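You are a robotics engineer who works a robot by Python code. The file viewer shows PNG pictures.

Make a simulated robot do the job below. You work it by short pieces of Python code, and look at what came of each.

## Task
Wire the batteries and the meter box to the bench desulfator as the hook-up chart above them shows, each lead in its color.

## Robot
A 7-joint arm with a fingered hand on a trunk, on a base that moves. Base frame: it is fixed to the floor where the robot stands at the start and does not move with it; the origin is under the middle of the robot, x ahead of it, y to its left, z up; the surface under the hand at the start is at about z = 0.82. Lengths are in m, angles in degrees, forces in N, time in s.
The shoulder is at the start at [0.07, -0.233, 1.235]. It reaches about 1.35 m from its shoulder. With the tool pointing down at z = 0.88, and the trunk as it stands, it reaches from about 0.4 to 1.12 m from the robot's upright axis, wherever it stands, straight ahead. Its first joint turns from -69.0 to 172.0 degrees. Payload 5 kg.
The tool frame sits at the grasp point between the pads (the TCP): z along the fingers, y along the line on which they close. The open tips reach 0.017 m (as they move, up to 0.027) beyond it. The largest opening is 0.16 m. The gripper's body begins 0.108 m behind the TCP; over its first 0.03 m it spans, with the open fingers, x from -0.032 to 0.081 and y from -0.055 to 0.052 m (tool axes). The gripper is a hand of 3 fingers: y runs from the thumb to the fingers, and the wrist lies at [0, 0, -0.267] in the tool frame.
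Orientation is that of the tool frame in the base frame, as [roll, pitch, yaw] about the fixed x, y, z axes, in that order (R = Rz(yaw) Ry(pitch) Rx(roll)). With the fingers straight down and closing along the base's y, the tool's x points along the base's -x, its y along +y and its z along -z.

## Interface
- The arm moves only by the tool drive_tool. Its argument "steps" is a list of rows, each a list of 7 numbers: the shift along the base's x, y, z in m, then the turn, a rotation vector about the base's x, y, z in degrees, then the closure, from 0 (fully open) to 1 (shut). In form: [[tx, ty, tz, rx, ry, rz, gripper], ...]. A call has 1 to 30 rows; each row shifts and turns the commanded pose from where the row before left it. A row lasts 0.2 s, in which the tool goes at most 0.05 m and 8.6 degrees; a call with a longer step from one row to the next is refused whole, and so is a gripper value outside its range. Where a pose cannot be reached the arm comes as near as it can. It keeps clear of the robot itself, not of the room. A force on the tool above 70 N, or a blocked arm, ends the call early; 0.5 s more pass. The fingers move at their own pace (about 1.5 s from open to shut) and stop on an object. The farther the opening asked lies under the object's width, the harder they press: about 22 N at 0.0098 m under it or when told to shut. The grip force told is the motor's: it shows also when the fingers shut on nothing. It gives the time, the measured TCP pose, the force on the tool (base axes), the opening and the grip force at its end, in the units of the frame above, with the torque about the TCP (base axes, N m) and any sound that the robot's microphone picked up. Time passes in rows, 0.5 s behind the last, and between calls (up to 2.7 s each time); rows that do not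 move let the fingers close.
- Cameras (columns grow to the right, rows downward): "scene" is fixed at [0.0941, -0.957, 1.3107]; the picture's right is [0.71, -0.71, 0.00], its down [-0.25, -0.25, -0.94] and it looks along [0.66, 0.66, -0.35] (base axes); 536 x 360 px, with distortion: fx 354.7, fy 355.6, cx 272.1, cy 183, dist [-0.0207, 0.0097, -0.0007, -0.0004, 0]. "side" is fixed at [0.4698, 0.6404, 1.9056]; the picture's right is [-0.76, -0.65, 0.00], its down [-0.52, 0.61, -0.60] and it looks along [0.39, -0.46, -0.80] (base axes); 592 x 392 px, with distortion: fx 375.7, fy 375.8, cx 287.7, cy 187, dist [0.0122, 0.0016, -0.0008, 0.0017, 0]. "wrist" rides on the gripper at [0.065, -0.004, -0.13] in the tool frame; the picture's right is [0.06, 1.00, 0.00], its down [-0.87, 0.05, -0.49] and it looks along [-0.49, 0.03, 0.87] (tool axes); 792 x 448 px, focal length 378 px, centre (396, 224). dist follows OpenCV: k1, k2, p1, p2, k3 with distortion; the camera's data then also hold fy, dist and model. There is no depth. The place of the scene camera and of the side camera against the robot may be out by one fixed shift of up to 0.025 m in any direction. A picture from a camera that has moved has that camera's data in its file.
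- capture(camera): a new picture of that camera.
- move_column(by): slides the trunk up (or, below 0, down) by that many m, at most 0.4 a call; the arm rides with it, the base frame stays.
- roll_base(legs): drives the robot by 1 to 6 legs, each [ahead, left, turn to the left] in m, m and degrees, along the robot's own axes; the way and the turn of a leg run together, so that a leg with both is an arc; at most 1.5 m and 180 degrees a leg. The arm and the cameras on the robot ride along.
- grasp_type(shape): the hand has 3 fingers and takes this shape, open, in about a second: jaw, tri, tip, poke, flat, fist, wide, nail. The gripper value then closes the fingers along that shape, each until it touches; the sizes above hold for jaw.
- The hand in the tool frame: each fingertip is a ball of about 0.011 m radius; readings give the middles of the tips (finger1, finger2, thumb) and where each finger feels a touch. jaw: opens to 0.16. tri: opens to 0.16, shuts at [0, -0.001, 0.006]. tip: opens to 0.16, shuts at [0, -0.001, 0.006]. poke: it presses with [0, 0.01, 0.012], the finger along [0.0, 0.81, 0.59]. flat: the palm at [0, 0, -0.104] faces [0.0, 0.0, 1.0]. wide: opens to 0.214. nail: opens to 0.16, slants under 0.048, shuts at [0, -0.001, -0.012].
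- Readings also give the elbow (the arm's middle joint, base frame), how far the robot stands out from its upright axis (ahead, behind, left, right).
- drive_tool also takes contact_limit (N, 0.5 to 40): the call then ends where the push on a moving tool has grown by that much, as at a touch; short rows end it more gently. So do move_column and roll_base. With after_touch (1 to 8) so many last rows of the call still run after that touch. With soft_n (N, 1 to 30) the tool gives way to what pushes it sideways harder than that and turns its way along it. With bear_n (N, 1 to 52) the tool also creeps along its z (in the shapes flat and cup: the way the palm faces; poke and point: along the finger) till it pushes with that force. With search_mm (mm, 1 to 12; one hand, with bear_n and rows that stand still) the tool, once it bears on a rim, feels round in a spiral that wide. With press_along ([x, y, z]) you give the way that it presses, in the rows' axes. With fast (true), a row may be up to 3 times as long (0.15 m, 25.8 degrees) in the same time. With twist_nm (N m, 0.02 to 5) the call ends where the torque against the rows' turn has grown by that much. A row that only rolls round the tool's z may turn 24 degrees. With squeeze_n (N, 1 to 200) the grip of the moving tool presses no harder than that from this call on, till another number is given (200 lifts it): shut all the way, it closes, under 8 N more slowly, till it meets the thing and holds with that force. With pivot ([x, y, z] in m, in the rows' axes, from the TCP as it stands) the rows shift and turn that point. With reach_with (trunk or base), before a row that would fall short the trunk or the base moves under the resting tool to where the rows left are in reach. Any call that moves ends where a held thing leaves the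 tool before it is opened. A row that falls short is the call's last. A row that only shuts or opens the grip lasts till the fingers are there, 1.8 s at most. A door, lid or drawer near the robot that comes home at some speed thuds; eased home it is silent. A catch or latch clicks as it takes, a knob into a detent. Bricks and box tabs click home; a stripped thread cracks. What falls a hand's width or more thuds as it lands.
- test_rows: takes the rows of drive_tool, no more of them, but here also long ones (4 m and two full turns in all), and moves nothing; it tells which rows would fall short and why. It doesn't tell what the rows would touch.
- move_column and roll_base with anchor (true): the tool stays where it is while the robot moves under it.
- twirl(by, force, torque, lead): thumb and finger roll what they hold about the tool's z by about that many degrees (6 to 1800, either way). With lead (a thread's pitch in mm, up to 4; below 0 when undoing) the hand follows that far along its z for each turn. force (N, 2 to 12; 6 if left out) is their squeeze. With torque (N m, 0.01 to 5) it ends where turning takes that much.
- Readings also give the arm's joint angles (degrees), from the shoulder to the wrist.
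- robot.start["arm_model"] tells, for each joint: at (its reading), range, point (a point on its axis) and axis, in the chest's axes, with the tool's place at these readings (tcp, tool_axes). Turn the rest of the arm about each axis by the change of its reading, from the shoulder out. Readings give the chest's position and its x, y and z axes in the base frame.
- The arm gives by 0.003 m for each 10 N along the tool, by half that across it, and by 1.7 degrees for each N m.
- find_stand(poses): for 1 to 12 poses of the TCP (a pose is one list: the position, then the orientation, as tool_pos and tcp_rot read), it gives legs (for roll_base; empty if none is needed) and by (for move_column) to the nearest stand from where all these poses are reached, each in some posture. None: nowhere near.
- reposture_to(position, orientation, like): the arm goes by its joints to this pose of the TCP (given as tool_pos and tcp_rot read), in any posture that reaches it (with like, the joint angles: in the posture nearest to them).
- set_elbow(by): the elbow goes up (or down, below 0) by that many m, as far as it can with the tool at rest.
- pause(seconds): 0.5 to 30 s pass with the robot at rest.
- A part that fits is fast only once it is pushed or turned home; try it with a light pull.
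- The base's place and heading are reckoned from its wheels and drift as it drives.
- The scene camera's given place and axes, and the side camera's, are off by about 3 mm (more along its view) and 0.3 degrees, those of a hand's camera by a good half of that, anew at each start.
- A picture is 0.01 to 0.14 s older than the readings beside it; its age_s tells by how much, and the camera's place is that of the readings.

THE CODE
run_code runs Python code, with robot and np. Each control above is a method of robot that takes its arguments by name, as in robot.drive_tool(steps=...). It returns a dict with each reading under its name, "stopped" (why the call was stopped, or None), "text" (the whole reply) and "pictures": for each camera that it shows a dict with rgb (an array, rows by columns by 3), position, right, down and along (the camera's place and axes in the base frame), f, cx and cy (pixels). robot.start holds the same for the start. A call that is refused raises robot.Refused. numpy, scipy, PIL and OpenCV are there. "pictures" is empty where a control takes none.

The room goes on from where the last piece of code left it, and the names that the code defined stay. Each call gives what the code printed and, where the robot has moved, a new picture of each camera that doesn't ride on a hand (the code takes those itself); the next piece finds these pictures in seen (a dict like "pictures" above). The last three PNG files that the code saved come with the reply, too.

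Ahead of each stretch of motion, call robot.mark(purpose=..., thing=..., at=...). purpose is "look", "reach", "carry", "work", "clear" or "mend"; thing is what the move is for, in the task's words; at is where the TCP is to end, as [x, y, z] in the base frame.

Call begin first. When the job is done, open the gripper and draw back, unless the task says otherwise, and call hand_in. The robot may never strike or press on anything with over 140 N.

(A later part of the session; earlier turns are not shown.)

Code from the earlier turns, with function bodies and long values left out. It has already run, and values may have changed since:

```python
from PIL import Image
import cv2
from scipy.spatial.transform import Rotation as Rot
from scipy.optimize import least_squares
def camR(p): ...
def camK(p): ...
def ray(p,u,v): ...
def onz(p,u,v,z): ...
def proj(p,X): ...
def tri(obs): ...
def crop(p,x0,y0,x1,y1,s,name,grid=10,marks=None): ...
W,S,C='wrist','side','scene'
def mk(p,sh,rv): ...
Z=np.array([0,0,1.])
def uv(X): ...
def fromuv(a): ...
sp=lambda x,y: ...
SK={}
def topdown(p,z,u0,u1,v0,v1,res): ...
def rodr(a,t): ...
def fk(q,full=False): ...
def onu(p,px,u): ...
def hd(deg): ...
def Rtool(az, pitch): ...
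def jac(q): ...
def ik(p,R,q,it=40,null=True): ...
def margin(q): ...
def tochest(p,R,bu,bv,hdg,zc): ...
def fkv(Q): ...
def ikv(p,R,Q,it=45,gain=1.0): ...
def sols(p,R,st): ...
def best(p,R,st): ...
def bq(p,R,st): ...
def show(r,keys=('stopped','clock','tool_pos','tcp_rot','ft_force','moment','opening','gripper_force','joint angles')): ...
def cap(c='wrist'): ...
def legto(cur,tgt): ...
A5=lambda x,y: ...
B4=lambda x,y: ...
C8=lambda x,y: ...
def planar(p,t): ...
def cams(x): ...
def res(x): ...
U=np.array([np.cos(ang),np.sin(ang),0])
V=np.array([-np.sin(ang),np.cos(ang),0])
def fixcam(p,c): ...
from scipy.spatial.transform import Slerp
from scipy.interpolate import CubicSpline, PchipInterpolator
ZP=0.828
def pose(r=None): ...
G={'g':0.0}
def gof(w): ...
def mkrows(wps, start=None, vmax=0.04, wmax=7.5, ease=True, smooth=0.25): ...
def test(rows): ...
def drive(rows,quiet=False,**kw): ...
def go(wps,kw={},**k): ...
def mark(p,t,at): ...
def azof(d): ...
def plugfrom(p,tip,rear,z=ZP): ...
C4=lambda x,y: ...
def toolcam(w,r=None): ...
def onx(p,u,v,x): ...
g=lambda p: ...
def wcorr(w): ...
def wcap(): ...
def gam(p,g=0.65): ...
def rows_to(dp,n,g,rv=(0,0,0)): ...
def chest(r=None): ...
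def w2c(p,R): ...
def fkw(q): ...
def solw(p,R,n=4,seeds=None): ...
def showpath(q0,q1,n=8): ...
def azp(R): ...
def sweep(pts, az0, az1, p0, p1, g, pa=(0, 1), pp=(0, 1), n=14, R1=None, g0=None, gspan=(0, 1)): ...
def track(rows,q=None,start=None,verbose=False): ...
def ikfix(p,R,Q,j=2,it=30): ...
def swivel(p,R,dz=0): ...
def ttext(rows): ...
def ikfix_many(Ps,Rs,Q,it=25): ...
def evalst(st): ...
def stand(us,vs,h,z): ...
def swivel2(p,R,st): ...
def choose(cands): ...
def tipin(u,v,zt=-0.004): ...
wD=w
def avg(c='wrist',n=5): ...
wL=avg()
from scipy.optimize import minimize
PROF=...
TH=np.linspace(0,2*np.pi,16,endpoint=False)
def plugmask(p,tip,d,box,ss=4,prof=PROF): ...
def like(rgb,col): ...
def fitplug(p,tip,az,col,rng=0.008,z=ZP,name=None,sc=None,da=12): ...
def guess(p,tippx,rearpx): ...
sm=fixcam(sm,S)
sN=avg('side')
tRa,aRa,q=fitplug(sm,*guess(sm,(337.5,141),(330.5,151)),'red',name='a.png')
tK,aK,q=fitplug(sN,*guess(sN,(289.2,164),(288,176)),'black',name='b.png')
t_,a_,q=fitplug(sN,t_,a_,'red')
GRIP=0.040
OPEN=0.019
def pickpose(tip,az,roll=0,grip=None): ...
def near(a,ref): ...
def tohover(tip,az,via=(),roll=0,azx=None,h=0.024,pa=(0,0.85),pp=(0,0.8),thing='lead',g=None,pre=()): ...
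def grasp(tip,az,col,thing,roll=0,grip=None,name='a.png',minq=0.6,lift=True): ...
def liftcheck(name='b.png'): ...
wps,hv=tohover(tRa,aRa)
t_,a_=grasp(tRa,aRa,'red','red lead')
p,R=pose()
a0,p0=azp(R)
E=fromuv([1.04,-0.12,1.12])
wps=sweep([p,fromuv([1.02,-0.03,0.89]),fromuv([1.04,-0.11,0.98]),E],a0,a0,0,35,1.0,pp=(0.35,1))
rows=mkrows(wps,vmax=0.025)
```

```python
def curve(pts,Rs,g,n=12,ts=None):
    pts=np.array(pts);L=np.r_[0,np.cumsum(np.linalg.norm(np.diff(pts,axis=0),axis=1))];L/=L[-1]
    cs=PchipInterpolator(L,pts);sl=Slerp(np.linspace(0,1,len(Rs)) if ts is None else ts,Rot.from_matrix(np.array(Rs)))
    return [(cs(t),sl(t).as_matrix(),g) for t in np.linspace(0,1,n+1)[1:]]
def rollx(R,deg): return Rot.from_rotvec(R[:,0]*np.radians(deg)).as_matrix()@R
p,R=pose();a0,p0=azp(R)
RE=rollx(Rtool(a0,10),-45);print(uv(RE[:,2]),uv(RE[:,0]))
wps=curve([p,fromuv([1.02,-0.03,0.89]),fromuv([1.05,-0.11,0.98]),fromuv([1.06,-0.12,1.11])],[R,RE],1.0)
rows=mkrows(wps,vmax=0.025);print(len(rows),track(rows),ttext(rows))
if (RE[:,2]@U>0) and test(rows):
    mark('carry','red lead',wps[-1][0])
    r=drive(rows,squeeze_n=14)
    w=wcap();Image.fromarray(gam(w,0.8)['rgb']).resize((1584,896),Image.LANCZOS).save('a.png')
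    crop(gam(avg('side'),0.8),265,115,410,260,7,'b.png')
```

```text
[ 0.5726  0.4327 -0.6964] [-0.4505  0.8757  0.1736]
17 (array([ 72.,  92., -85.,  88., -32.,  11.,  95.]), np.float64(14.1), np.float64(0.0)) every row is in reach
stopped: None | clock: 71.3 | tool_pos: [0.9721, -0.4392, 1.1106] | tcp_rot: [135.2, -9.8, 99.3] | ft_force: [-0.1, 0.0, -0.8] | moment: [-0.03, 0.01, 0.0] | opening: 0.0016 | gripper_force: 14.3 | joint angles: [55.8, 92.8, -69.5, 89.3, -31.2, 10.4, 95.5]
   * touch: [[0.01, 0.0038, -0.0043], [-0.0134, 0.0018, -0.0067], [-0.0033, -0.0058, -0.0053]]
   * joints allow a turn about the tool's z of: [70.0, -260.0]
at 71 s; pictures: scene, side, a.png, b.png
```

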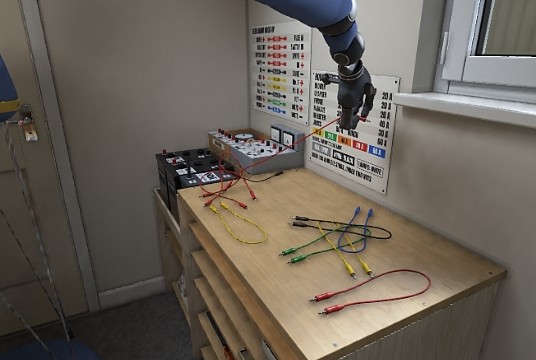

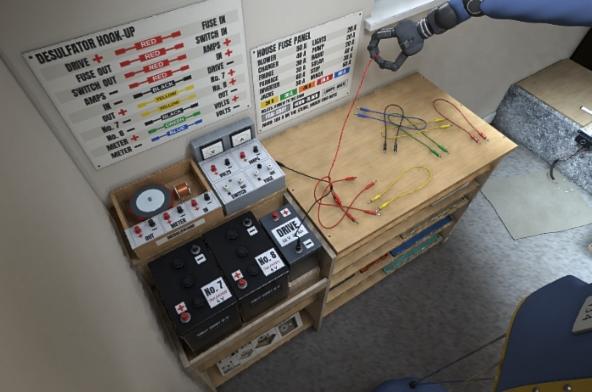

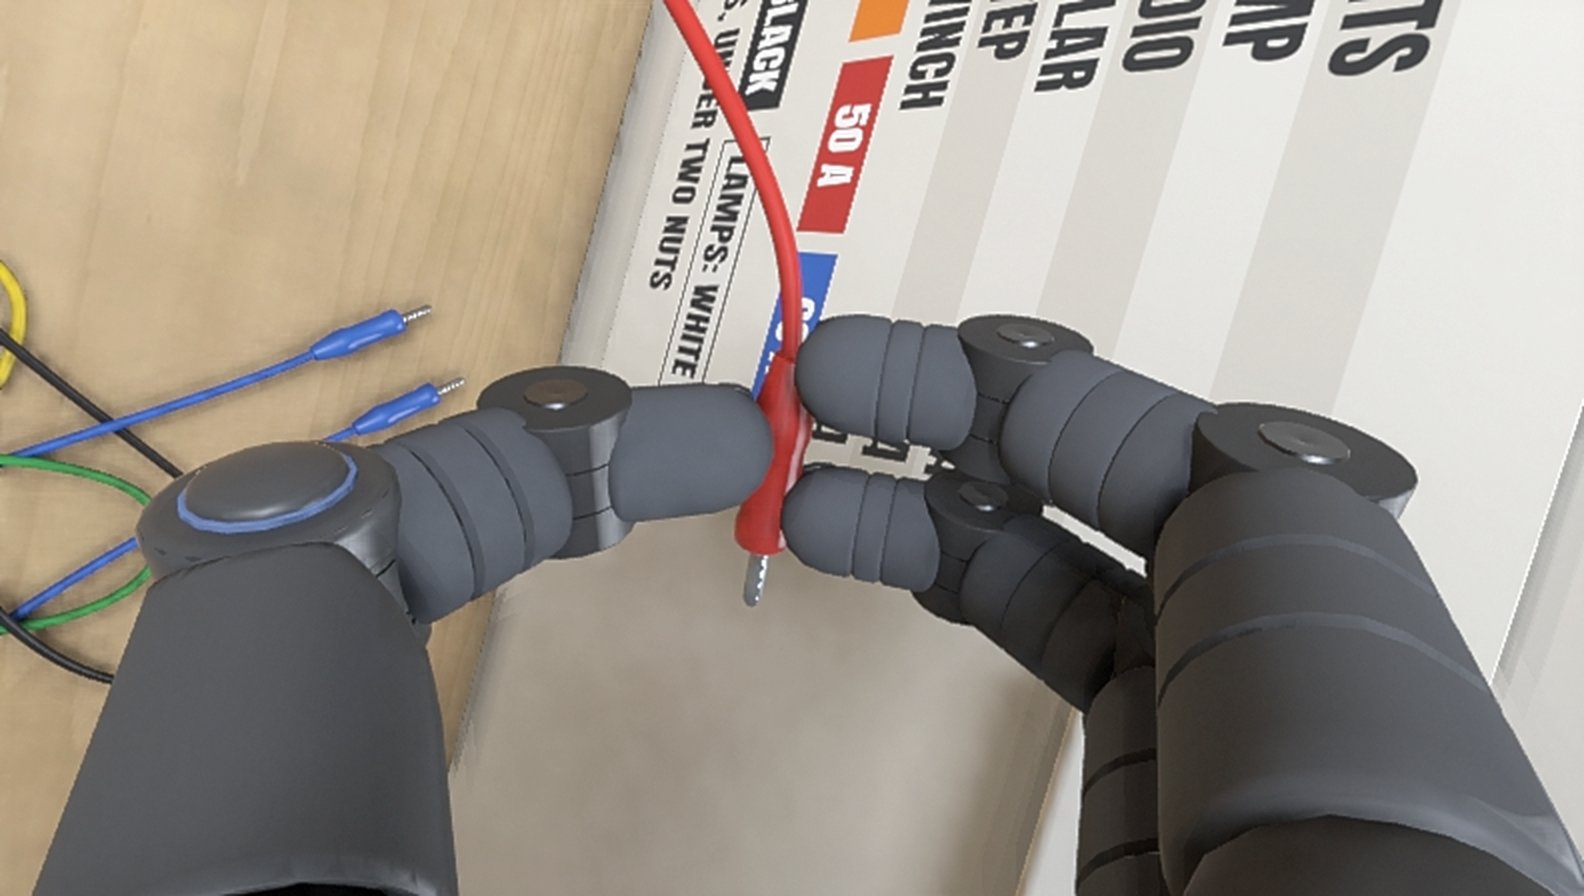

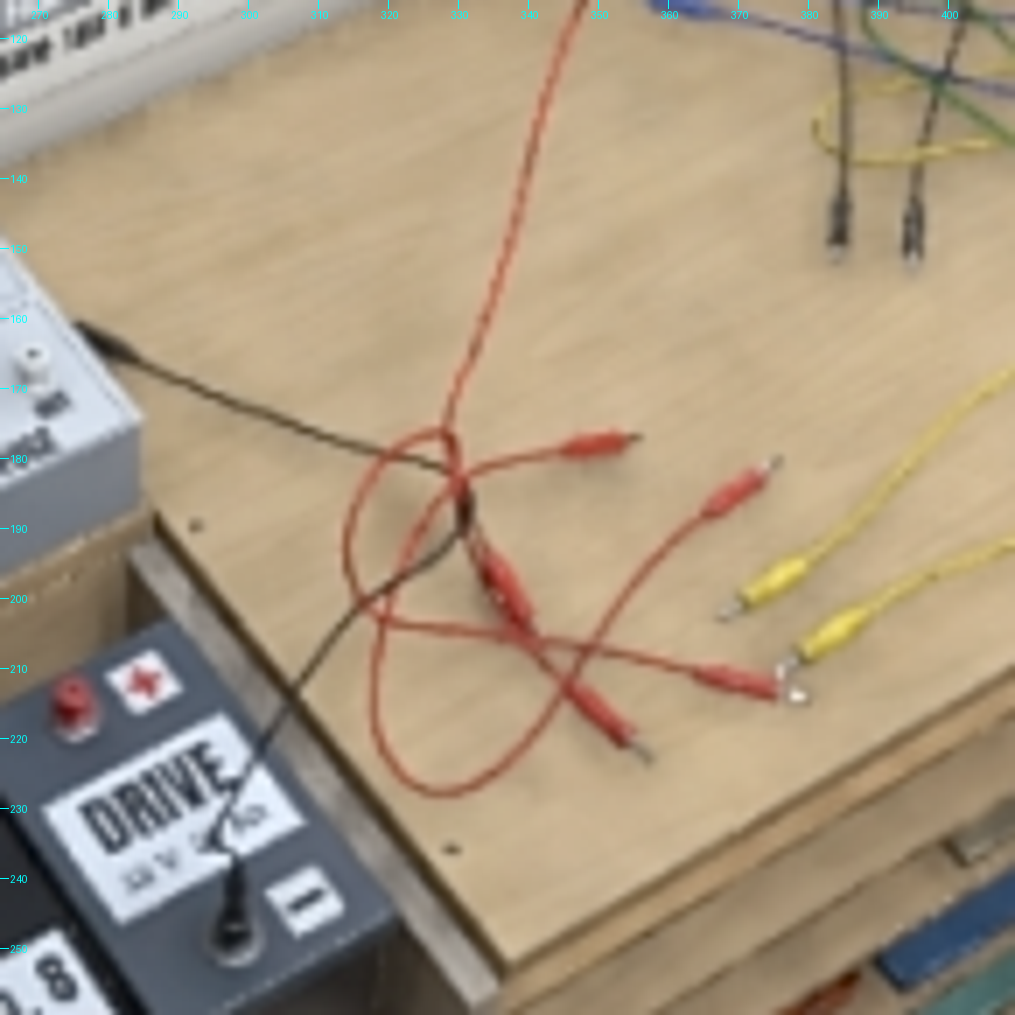

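```python
sA=avg('side',8);cA=avg('scene',8)
crop(gam(sA,0.8),295,155,385,240,14,'a.png')
crop(gam(cA,0.7),175,135,295,220,13,'b.png')
```

```text
at 71 s; pictures: a.png, b.png
```

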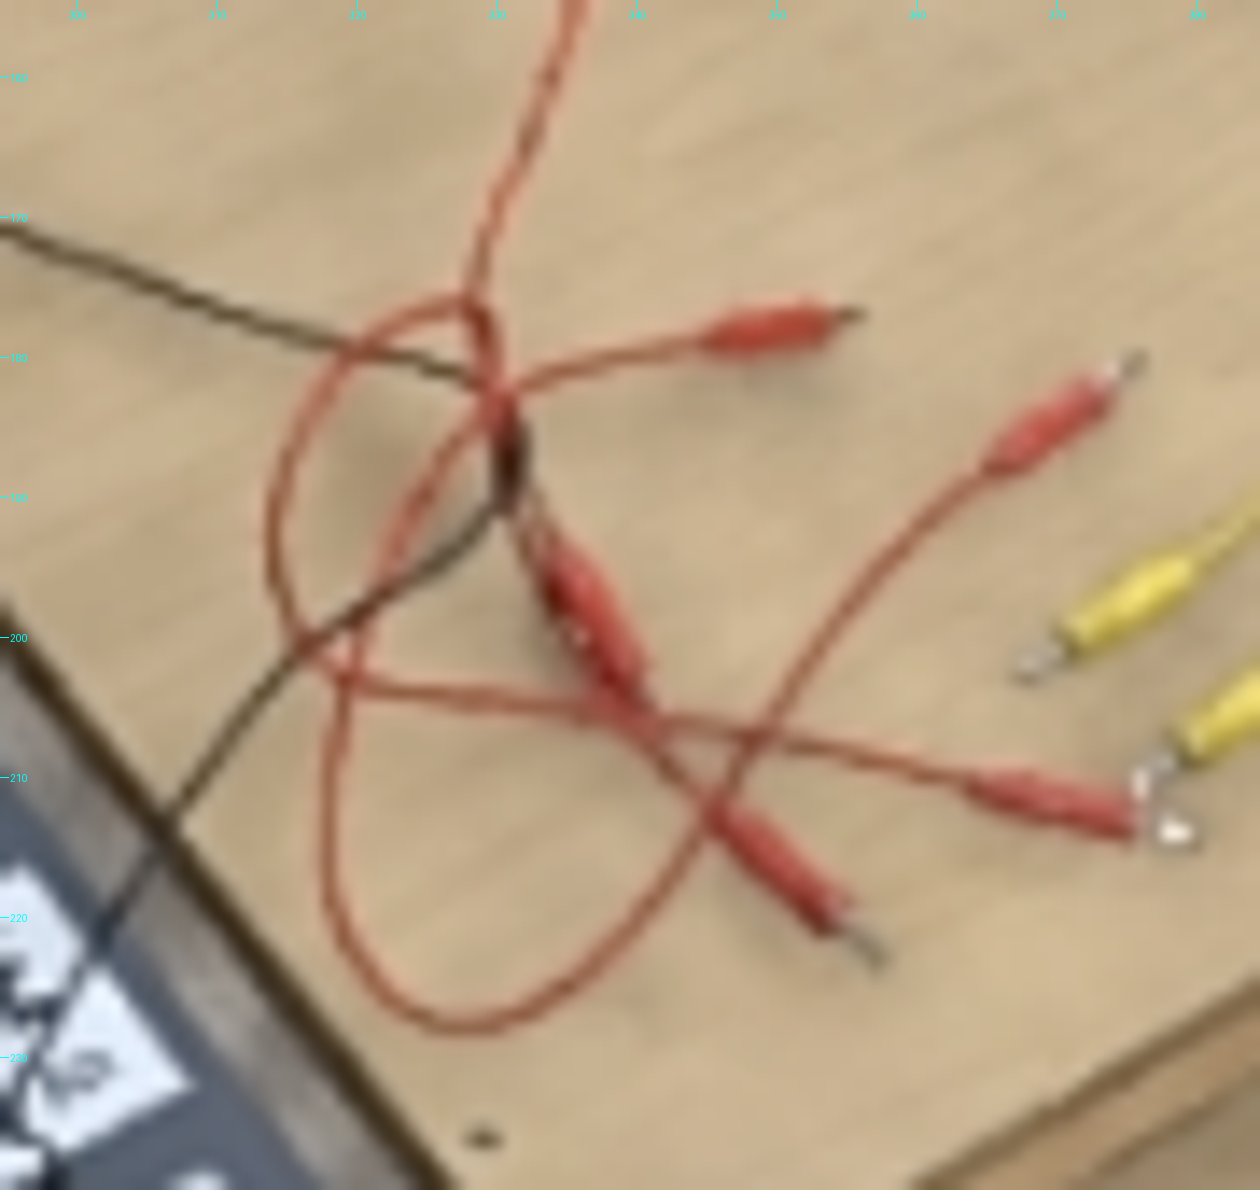

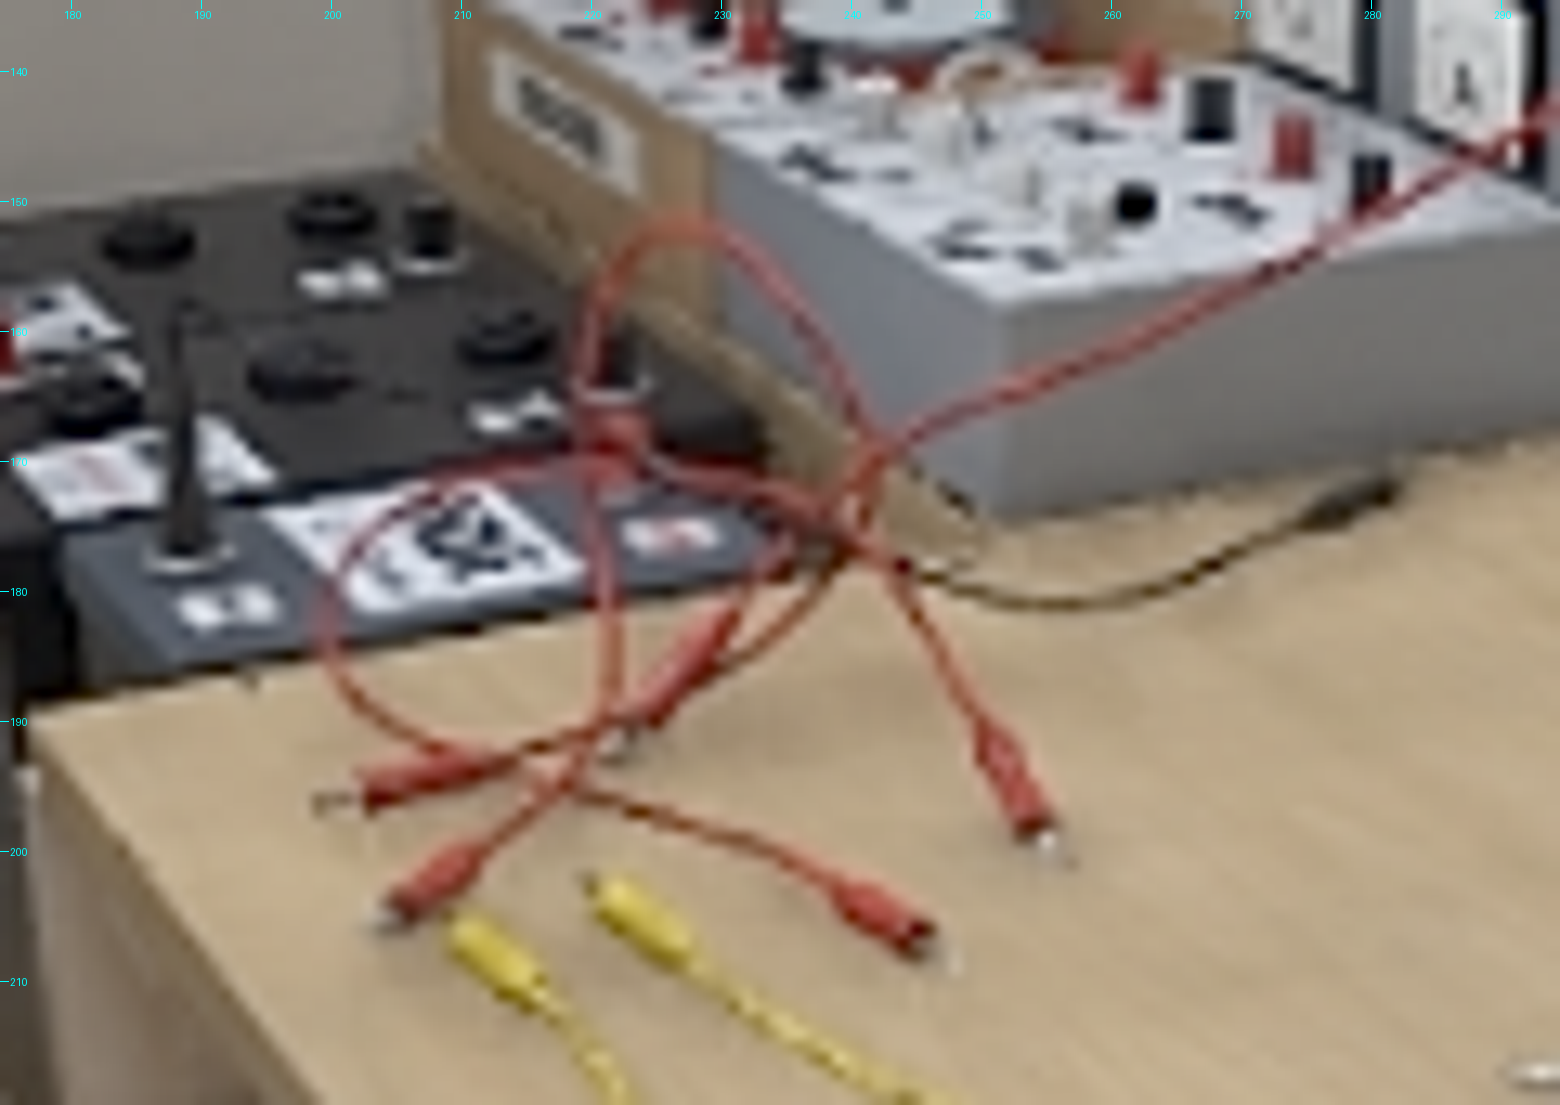

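```python
p,R=pose()
RE=rollx(Rtool(105,5),-45)
wps=curve([p,fromuv([1.02,-0.23,1.125]),fromuv([0.97,-0.33,1.13])],[R,RE],1.0,n=6)
mark('mend','red lead',wps[-1][0])
r=go(wps,vmax=0.035)
sA=avg('side',4);cA=avg('scene',4)
crop(gam(sA,0.8),265,125,415,260,8,'a.png')
crop(gam(cA,0.7),175,125,335,225,9,'b.png')
```

```text
stopped: None | clock: 73.6 | tool_pos: [0.8228, -0.6111, 1.13] | tcp_rot: [135.1, -5.6, 87.0] | ft_force: [0.0, -0.5, 0.5] | moment: [-0.05, -0.03, 0.03] | opening: 0.0008 | gripper_force: 13.9 | joint angles: [55.3, 108.3, -79.5, 92.3, -20.8, 11.0, 99.6]
   * touch: [[0.011, 0.0027, -0.0029], [-0.0127, 0.0017, -0.0074], [-0.0043, -0.0058, -0.0048]]
   * joints allow a turn about the tool's z of: [80.0, -330.0]
at 75 s; pictures: scene, side, a.png, b.png
```

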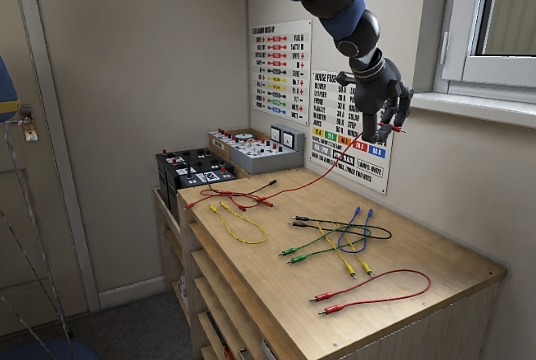

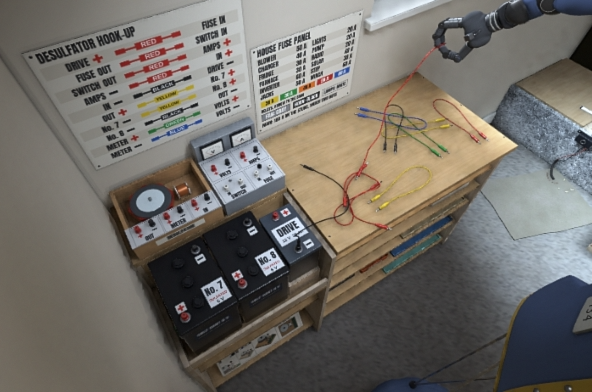

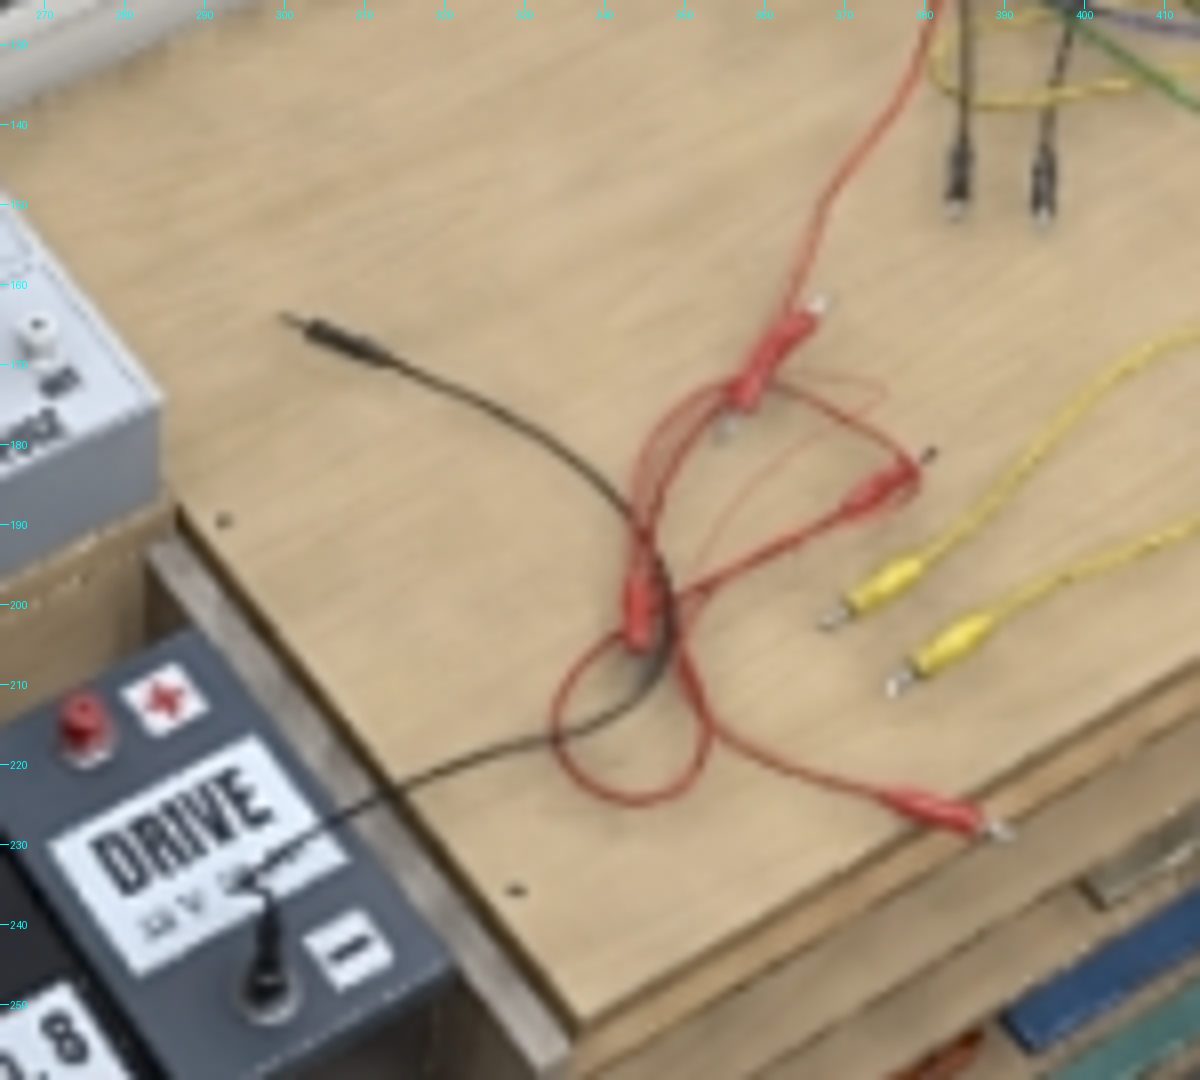

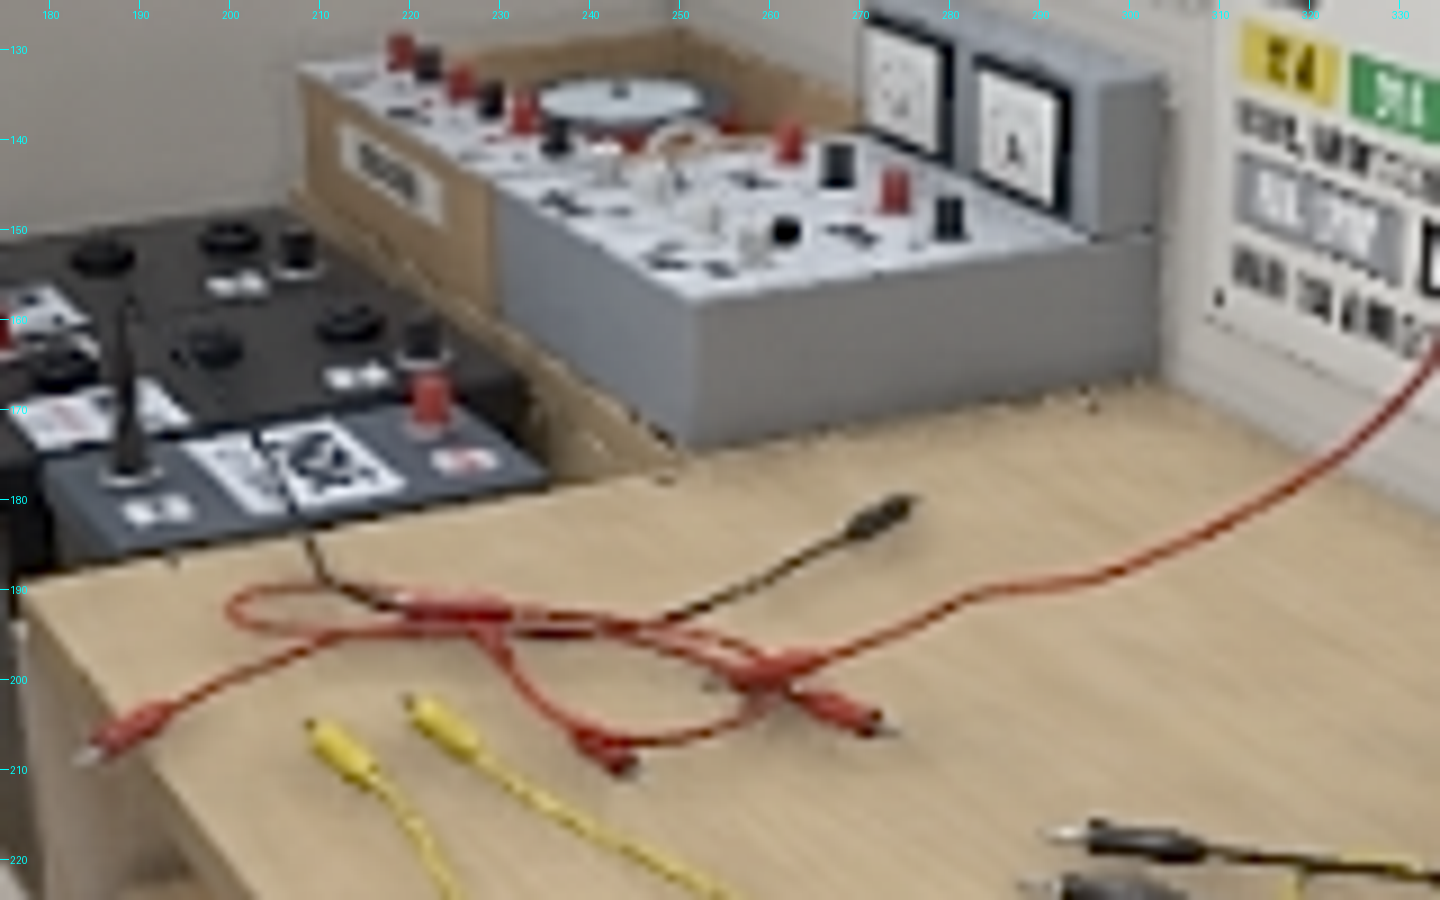

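```python
w=avg(n=3);crop(gam(w,0.7),340,150,440,320,7,'a.png')
sA=avg('side',4);crop(gam(sA,0.8),290,145,410,245,11,'b.png')
def inhand(tippx,rearpx,zm=-0.0045):
    def f(s_):
        t=tipin(*tippx,zm+s_*0.038);r_=tipin(*rearpx,zm-s_*0.017);return t,r_
    s_=least_squares(lambda x:[np.linalg.norm(np.subtract(*f(x[0])))-0.0552],[0.]).x[0]
    t,r_=f(s_);a=(t-r_)/np.linalg.norm(t-r_)
    print('tip',t,'skew y %.1f  z %.1f deg'%(np.degrees(a[1]),np.degrees(a[2])));return t,a
inhand((386.6,284.7),(393.7,162))
```

```text
tip [-0.0346 -0.0011 -0.0038] skew y 0.3  z 1.0 deg
at 75 s; pictures: a.png, b.png
```

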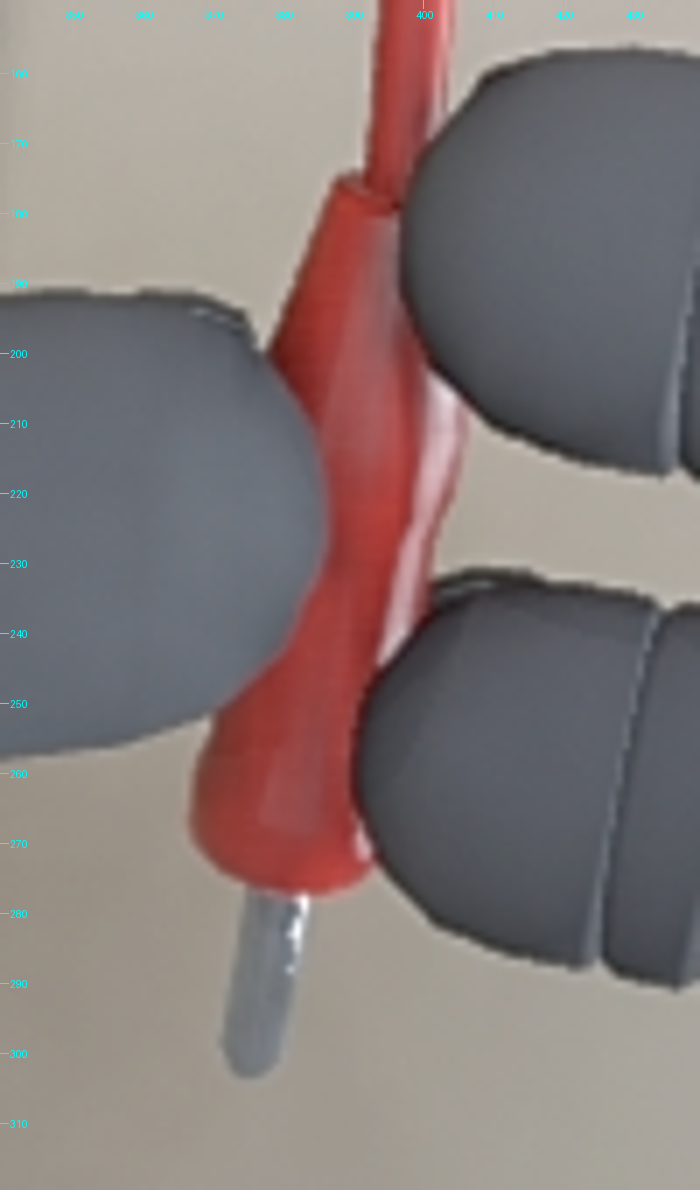

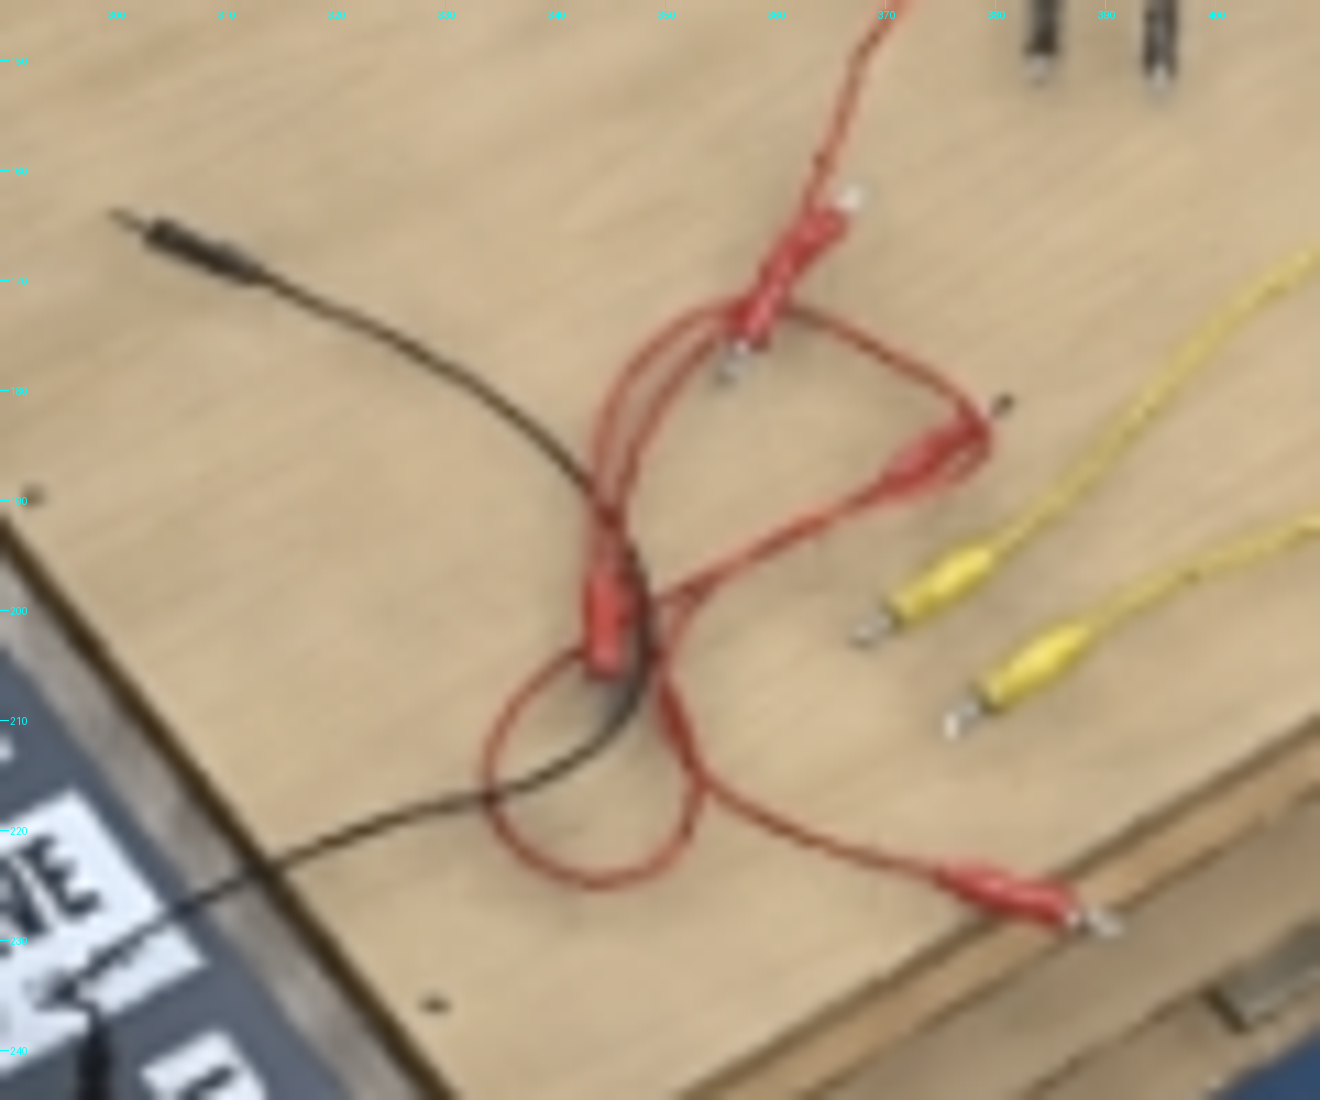

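```python
def alignR(a,frac=1.0):
    ax=np.cross(a,[-1,0,0]);s_=np.linalg.norm(ax)
    return Rot.from_rotvec(ax/max(s_,1e-9)*np.arcsin(s_)*frac).as_matrix()
def inspose(sock,az,tp,a,h=0.018,down=0,frac=1.0):
    R=Rtool(az,90-down)@alignR(a,frac);return sock+[0,0,h]-R@tp,R
tp,ax=inhand((374.8,303.5),(395.5,177))
pi_,Ri=inspose(SK['A-'],28,tp,ax,h=0.02,down=2);print(uv(pi_),uv(Ri[:,2]),uv(Ri[:,1]))
p,R=pose()
wps=curve([p,fromuv([1.03,-0.22,1.23]),fromuv([1.065,-0.05,1.275]),fromuv([1.075,0.2,1.14]),pi_+[0,0,0.035]-V*0.01,pi_],[R,rollx(Rtool(85,28),-22),Rtool(60,58),Rtool(36,80),Ri],1.0,n=20,ts=[0,0.2,0.42,0.72,1])
rows=choose([wps])
```

```text
tip [-0.0405 -0.0057 -0.0093] skew y -5.5  z -7.2 deg
[1.0804 0.3535 0.9795] [0.8764 0.4729 0.0908] [ 0.4649 -0.8801  0.0965]
0 22 [ 21.  42. -43.  84.  30.  -5. 131.] 0.4 0.0 every row is in reach
-> take 0
at 75 s; pictures: scene, side
```

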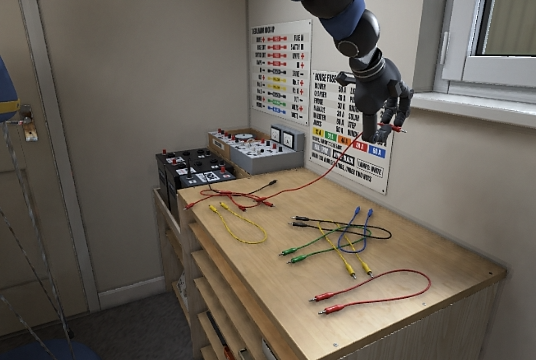

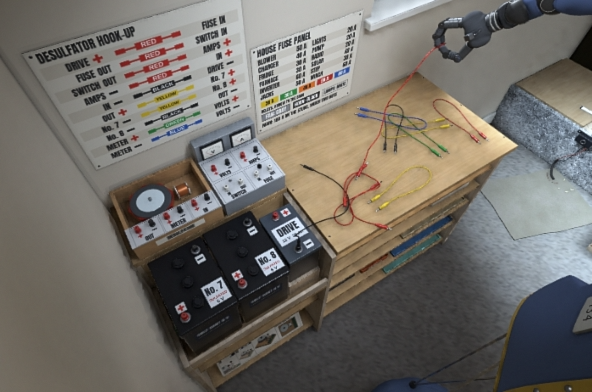

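```python
def inspose(sock,az,tp,roll=0,down=0,h=0.018):
    R=Rtool(az,90-down);R=Rot.from_rotvec(R[:,2]*np.radians(roll)).as_matrix()@R
    return sock+[0,0,h]-R@tp,R
pi_,Ri=inspose(SK['A-'],40,tp,roll=-3.5,h=0.018);print(uv(pi_),uv(Ri@ax),uv(Ri[:,1]))
p,R=pose()
c=[curve([p,fromuv([1.03,-0.22,1.23]),fromuv([1.065,-0.05,1.275]),fromuv([1.075,0.2,1.14]),pi_+[0,0,0.035]-V*0.01,pi_],[R,R1_,R2_,Rtool(42,82),Ri],1.0,n=20,ts=[0,0.2,0.42,0.72,1]) for R1_,R2_ in [(rollx(Rtool(85,28),-22),Rtool(60,58)),(rollx(Rtool(90,30),-35),rollx(Rtool(65,62),-12))]]
rows=choose(c)
mark('carry','red lead',pi_);r=drive(rows)
def peek(sock,name='a.png',box=(300,130,480,350),sc=6):
    w=wcap();crop(gam(w,0.65),*box,sc,name,marks=[proj(w,SK[sock])]);return w
w=peek('A-');Image.fromarray(gam(w,0.8)['rgb']).save('b.png')
```

```text
[1.0838 0.3559 0.9768] [-0.1192 -0.0532 -0.9914] [ 0.6416 -0.7646  0.061 ]
0 22 [ 21.  45. -38.  83.  13.   2. 137.] 1.9 0.0 every row is in reach
1 22 [ 28.  50. -53.  83.  22.  -0. 144.] 1.5 0.0 every row is in reach
-> take 0
stopped: None | clock: 80.5 | tool_pos: [1.1408, 0.0055, 0.9779] | tcp_rot: [96.8, -86.2, 105.3] | ft_force: [0.1, 0.6, -0.4] | moment: [-0.01, 0.02, -0.01] | opening: 0.0006 | gripper_force: 14.4 | joint angles: [36.9, 54.1, -69.4, 83.7, 30.8, -3.9, 150.8]
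   * touch: [[0.0109, 0.003, -0.0025], [-0.0135, 0.003, -0.0085], [-0.0049, -0.0059, -0.0042]]
   * joints allow a turn about the tool's z of: [310.0, -350.0]
at 81 s; pictures: scene, side, a.png, b.png
```

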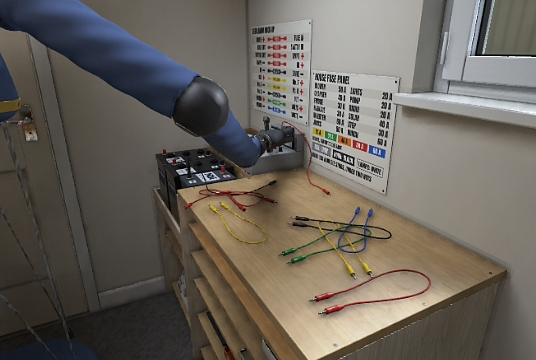

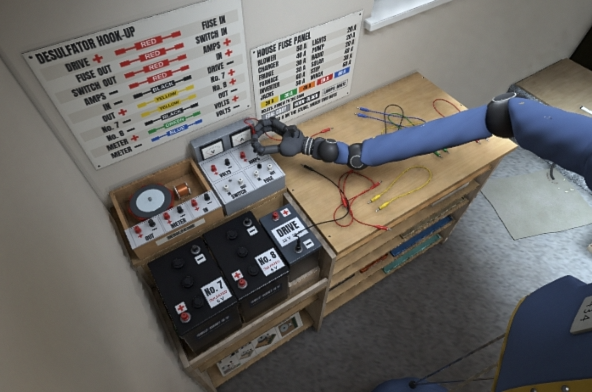

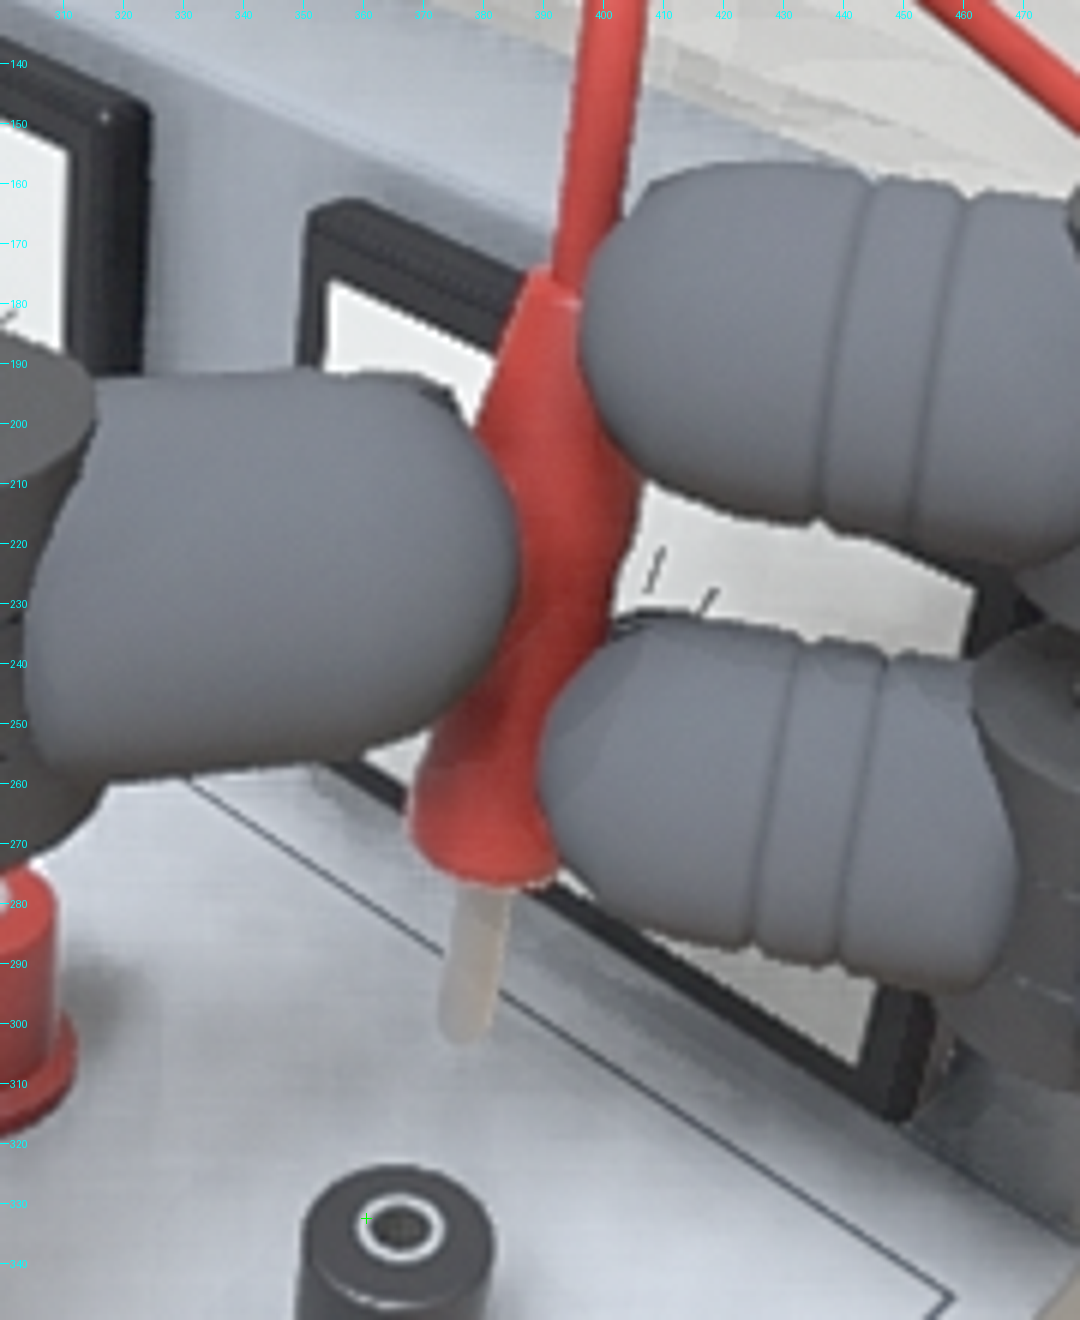

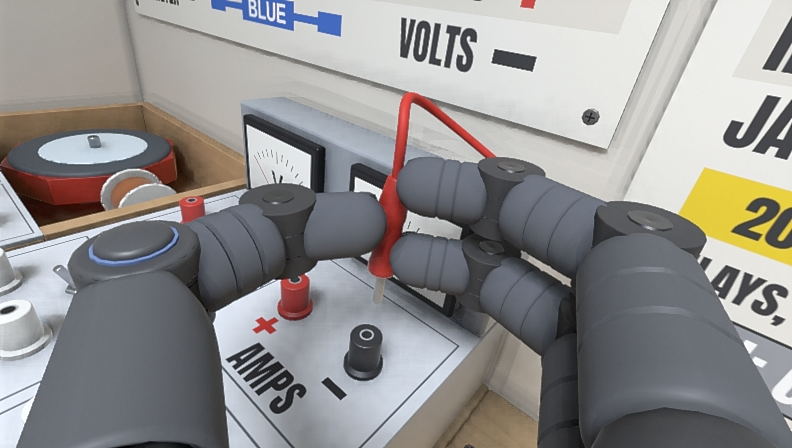

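```python
from scipy.ndimage import map_coordinates, gaussian_filter
def samp(img,q): return map_coordinates(img,[q[...,1],q[...,0]],order=1,mode='nearest')
def findhole(w,X0,rng=0.005):
    g=gaussian_filter(w['rgb'].astype(float)[...,1],0.5);th=np.linspace(0,2*np.pi,24,endpoint=False)
    circ=lambda r_:r_*np.c_[np.cos(th),np.sin(th),0*th]
    def f(a):
        X=X0+[a[0]*1e-3,a[1]*1e-3,0];q=proj(w,np.r_[X+circ(0.0027),X+circ(0.0013)]);v=samp(g,q).reshape(2,-1);dv=v[0]-v[1]
        return -(dv.mean()-0.6*dv.std())
    k=np.arange(-rng*1000,rng*1000+.1,0.8);s0=min(([a,b] for a in k for b in k),key=f)
    s_=minimize(f,s0,method='Nelder-Mead',options=dict(initial_simplex=np.array(s0)+np.r_[np.zeros((1,2)),0.4*np.eye(2)],xatol=.01))
    return X0+[s_.x[0]*1e-3,s_.x[1]*1e-3,0],-s_.fun
def postwidth(w,X):
    v=X-w['position'];e=np.cross(v,Z);e/=np.linalg.norm(e);rgb=w['rgb'].astype(float)
    t=np.arange(-0.010,0.01001,0.0001);out=[]
    for dz in np.arange(0.0015,0.009,0.001):
        q=proj(w,X-[0,0,dz]+t[:,None]*e);pr=np.stack([samp(rgb[...,i],q) for i in range(3)],1)
        gr=np.linalg.norm(gaussian_filter(pr,(3,0),order=(1,0)),axis=1);ed=[]
        for sgn in(-1,1):
            m=np.abs(t-sgn*0.0072)<0.0011;i=np.argmax(gr*m);ww=np.clip(gr[max(i-5,0):i+6]-0.5*gr[i],0,None);ed.append((t[max(i-5,0):i+6]*ww).sum()/ww.sum())
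        out.append((ed[1]-ed[0],(ed[1]+ed[0])/2))
    return np.median(out,0),np.std(out,0)
for nm,ww,X0 in [('D-',wD,SK['D-']),('A-',w,SK['A-'])]:
    X,q=findhole(ww,X0);wd,sd=postwidth(ww,X);print(nm,X,X-X0,q,proj(ww,X),wd*1000,sd*1000,'tool',ww['R'].T@(X-ww['p']))
```

```text
D- [0.7945 0.1787 0.8448] [-0.0003  0.0003  0.    ] 88.91043759062677 [381.9305 321.186 ] [14.677   0.2209] [0.4061 0.2921] tool [-0.055  -0.0022 -0.0044]
A- [1.1313 0.0038 0.918 ] [ 0.0003 -0.0027  0.    ] 113.44848763058553 [366.2517 334.248 ] [14.2663 -0.0015] [0.0885 0.0428] tool [-0.0589 -0.0088 -0.0089]
at 81 s; pictures: none, as the robot has not moved
```

```python
def lineup(w,sock,tp,thing):
    X,q=findhole(w,SK[sock]);wd,sd=postwidth(w,X);print('hole',np.round((X-SK[sock])*1000,1),'q',round(q),'post',np.round(wd*1000,2),np.round(sd[0]*1000,2))
    dp=X+[0,0,0.002]-(w['p']+w['R']@tp);mark('work',thing,w['p']+dp-[0,0,0.018]);print('shift',np.round(dp*1000,1))
    dxy=dp*[1,1,0]
    return rows_to(dxy*0.7+[0,0,dp[2]*0.35],1,1.0)+rows_to(dxy*0.3+[0,0,dp[2]*0.4],1,1.0)+rows_to([0,0,dp[2]*0.25],1,1.0)
def strip(ws,name,box=(345,150,435,335),sc=5):
    im=np.hstack([gam(x,0.6)['rgb'][box[1]:box[3],box[0]:box[2]] for x in ws]);Image.fromarray(im).resize((im.shape[1]*sc,im.shape[0]*sc),Image.BICUBIC).save(name)
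tp,ax=inhand((376.3,303.5),(396,177))
drive(lineup(w,'A-',tp,'red lead'),quiet=True);w1_=wcap()
r=drive(rows_to([0,0,-0.008],4,1.0),contact_limit=7);w2_=wcap()
strip([w1_,w2_],'a.png')
```

```text
tip [-0.0405 -0.005  -0.0092] skew y -5.1  z -7.1 deg
hole [ 0.3 -2.7  0. ] q 113 post [14.27 -0.  ] 0.09
shift [ -0.7   2.5 -16.6]
stopped: None | clock: 83.3 | tool_pos: [1.1404, 0.0088, 0.9537] | tcp_rot: [95.3, -86.3, 106.7] | ft_force: [1.5, 1.5, 1.1] | moment: [0.07, -0.04, 0.0] | opening: 0.0001 | gripper_force: 13.8 | joint angles: [36.4, 52.7, -70.3, 81.4, 32.3, -2.6, 151.0]
   * touch: [[0.0112, 0.0027, -0.0041], [-0.0139, 0.0026, -0.0074], [-0.0053, -0.0063, -0.0048]]
   * joints allow a turn about the tool's z of: [310.0, -350.0]
at 83 s; pictures: scene, side, a.png
```

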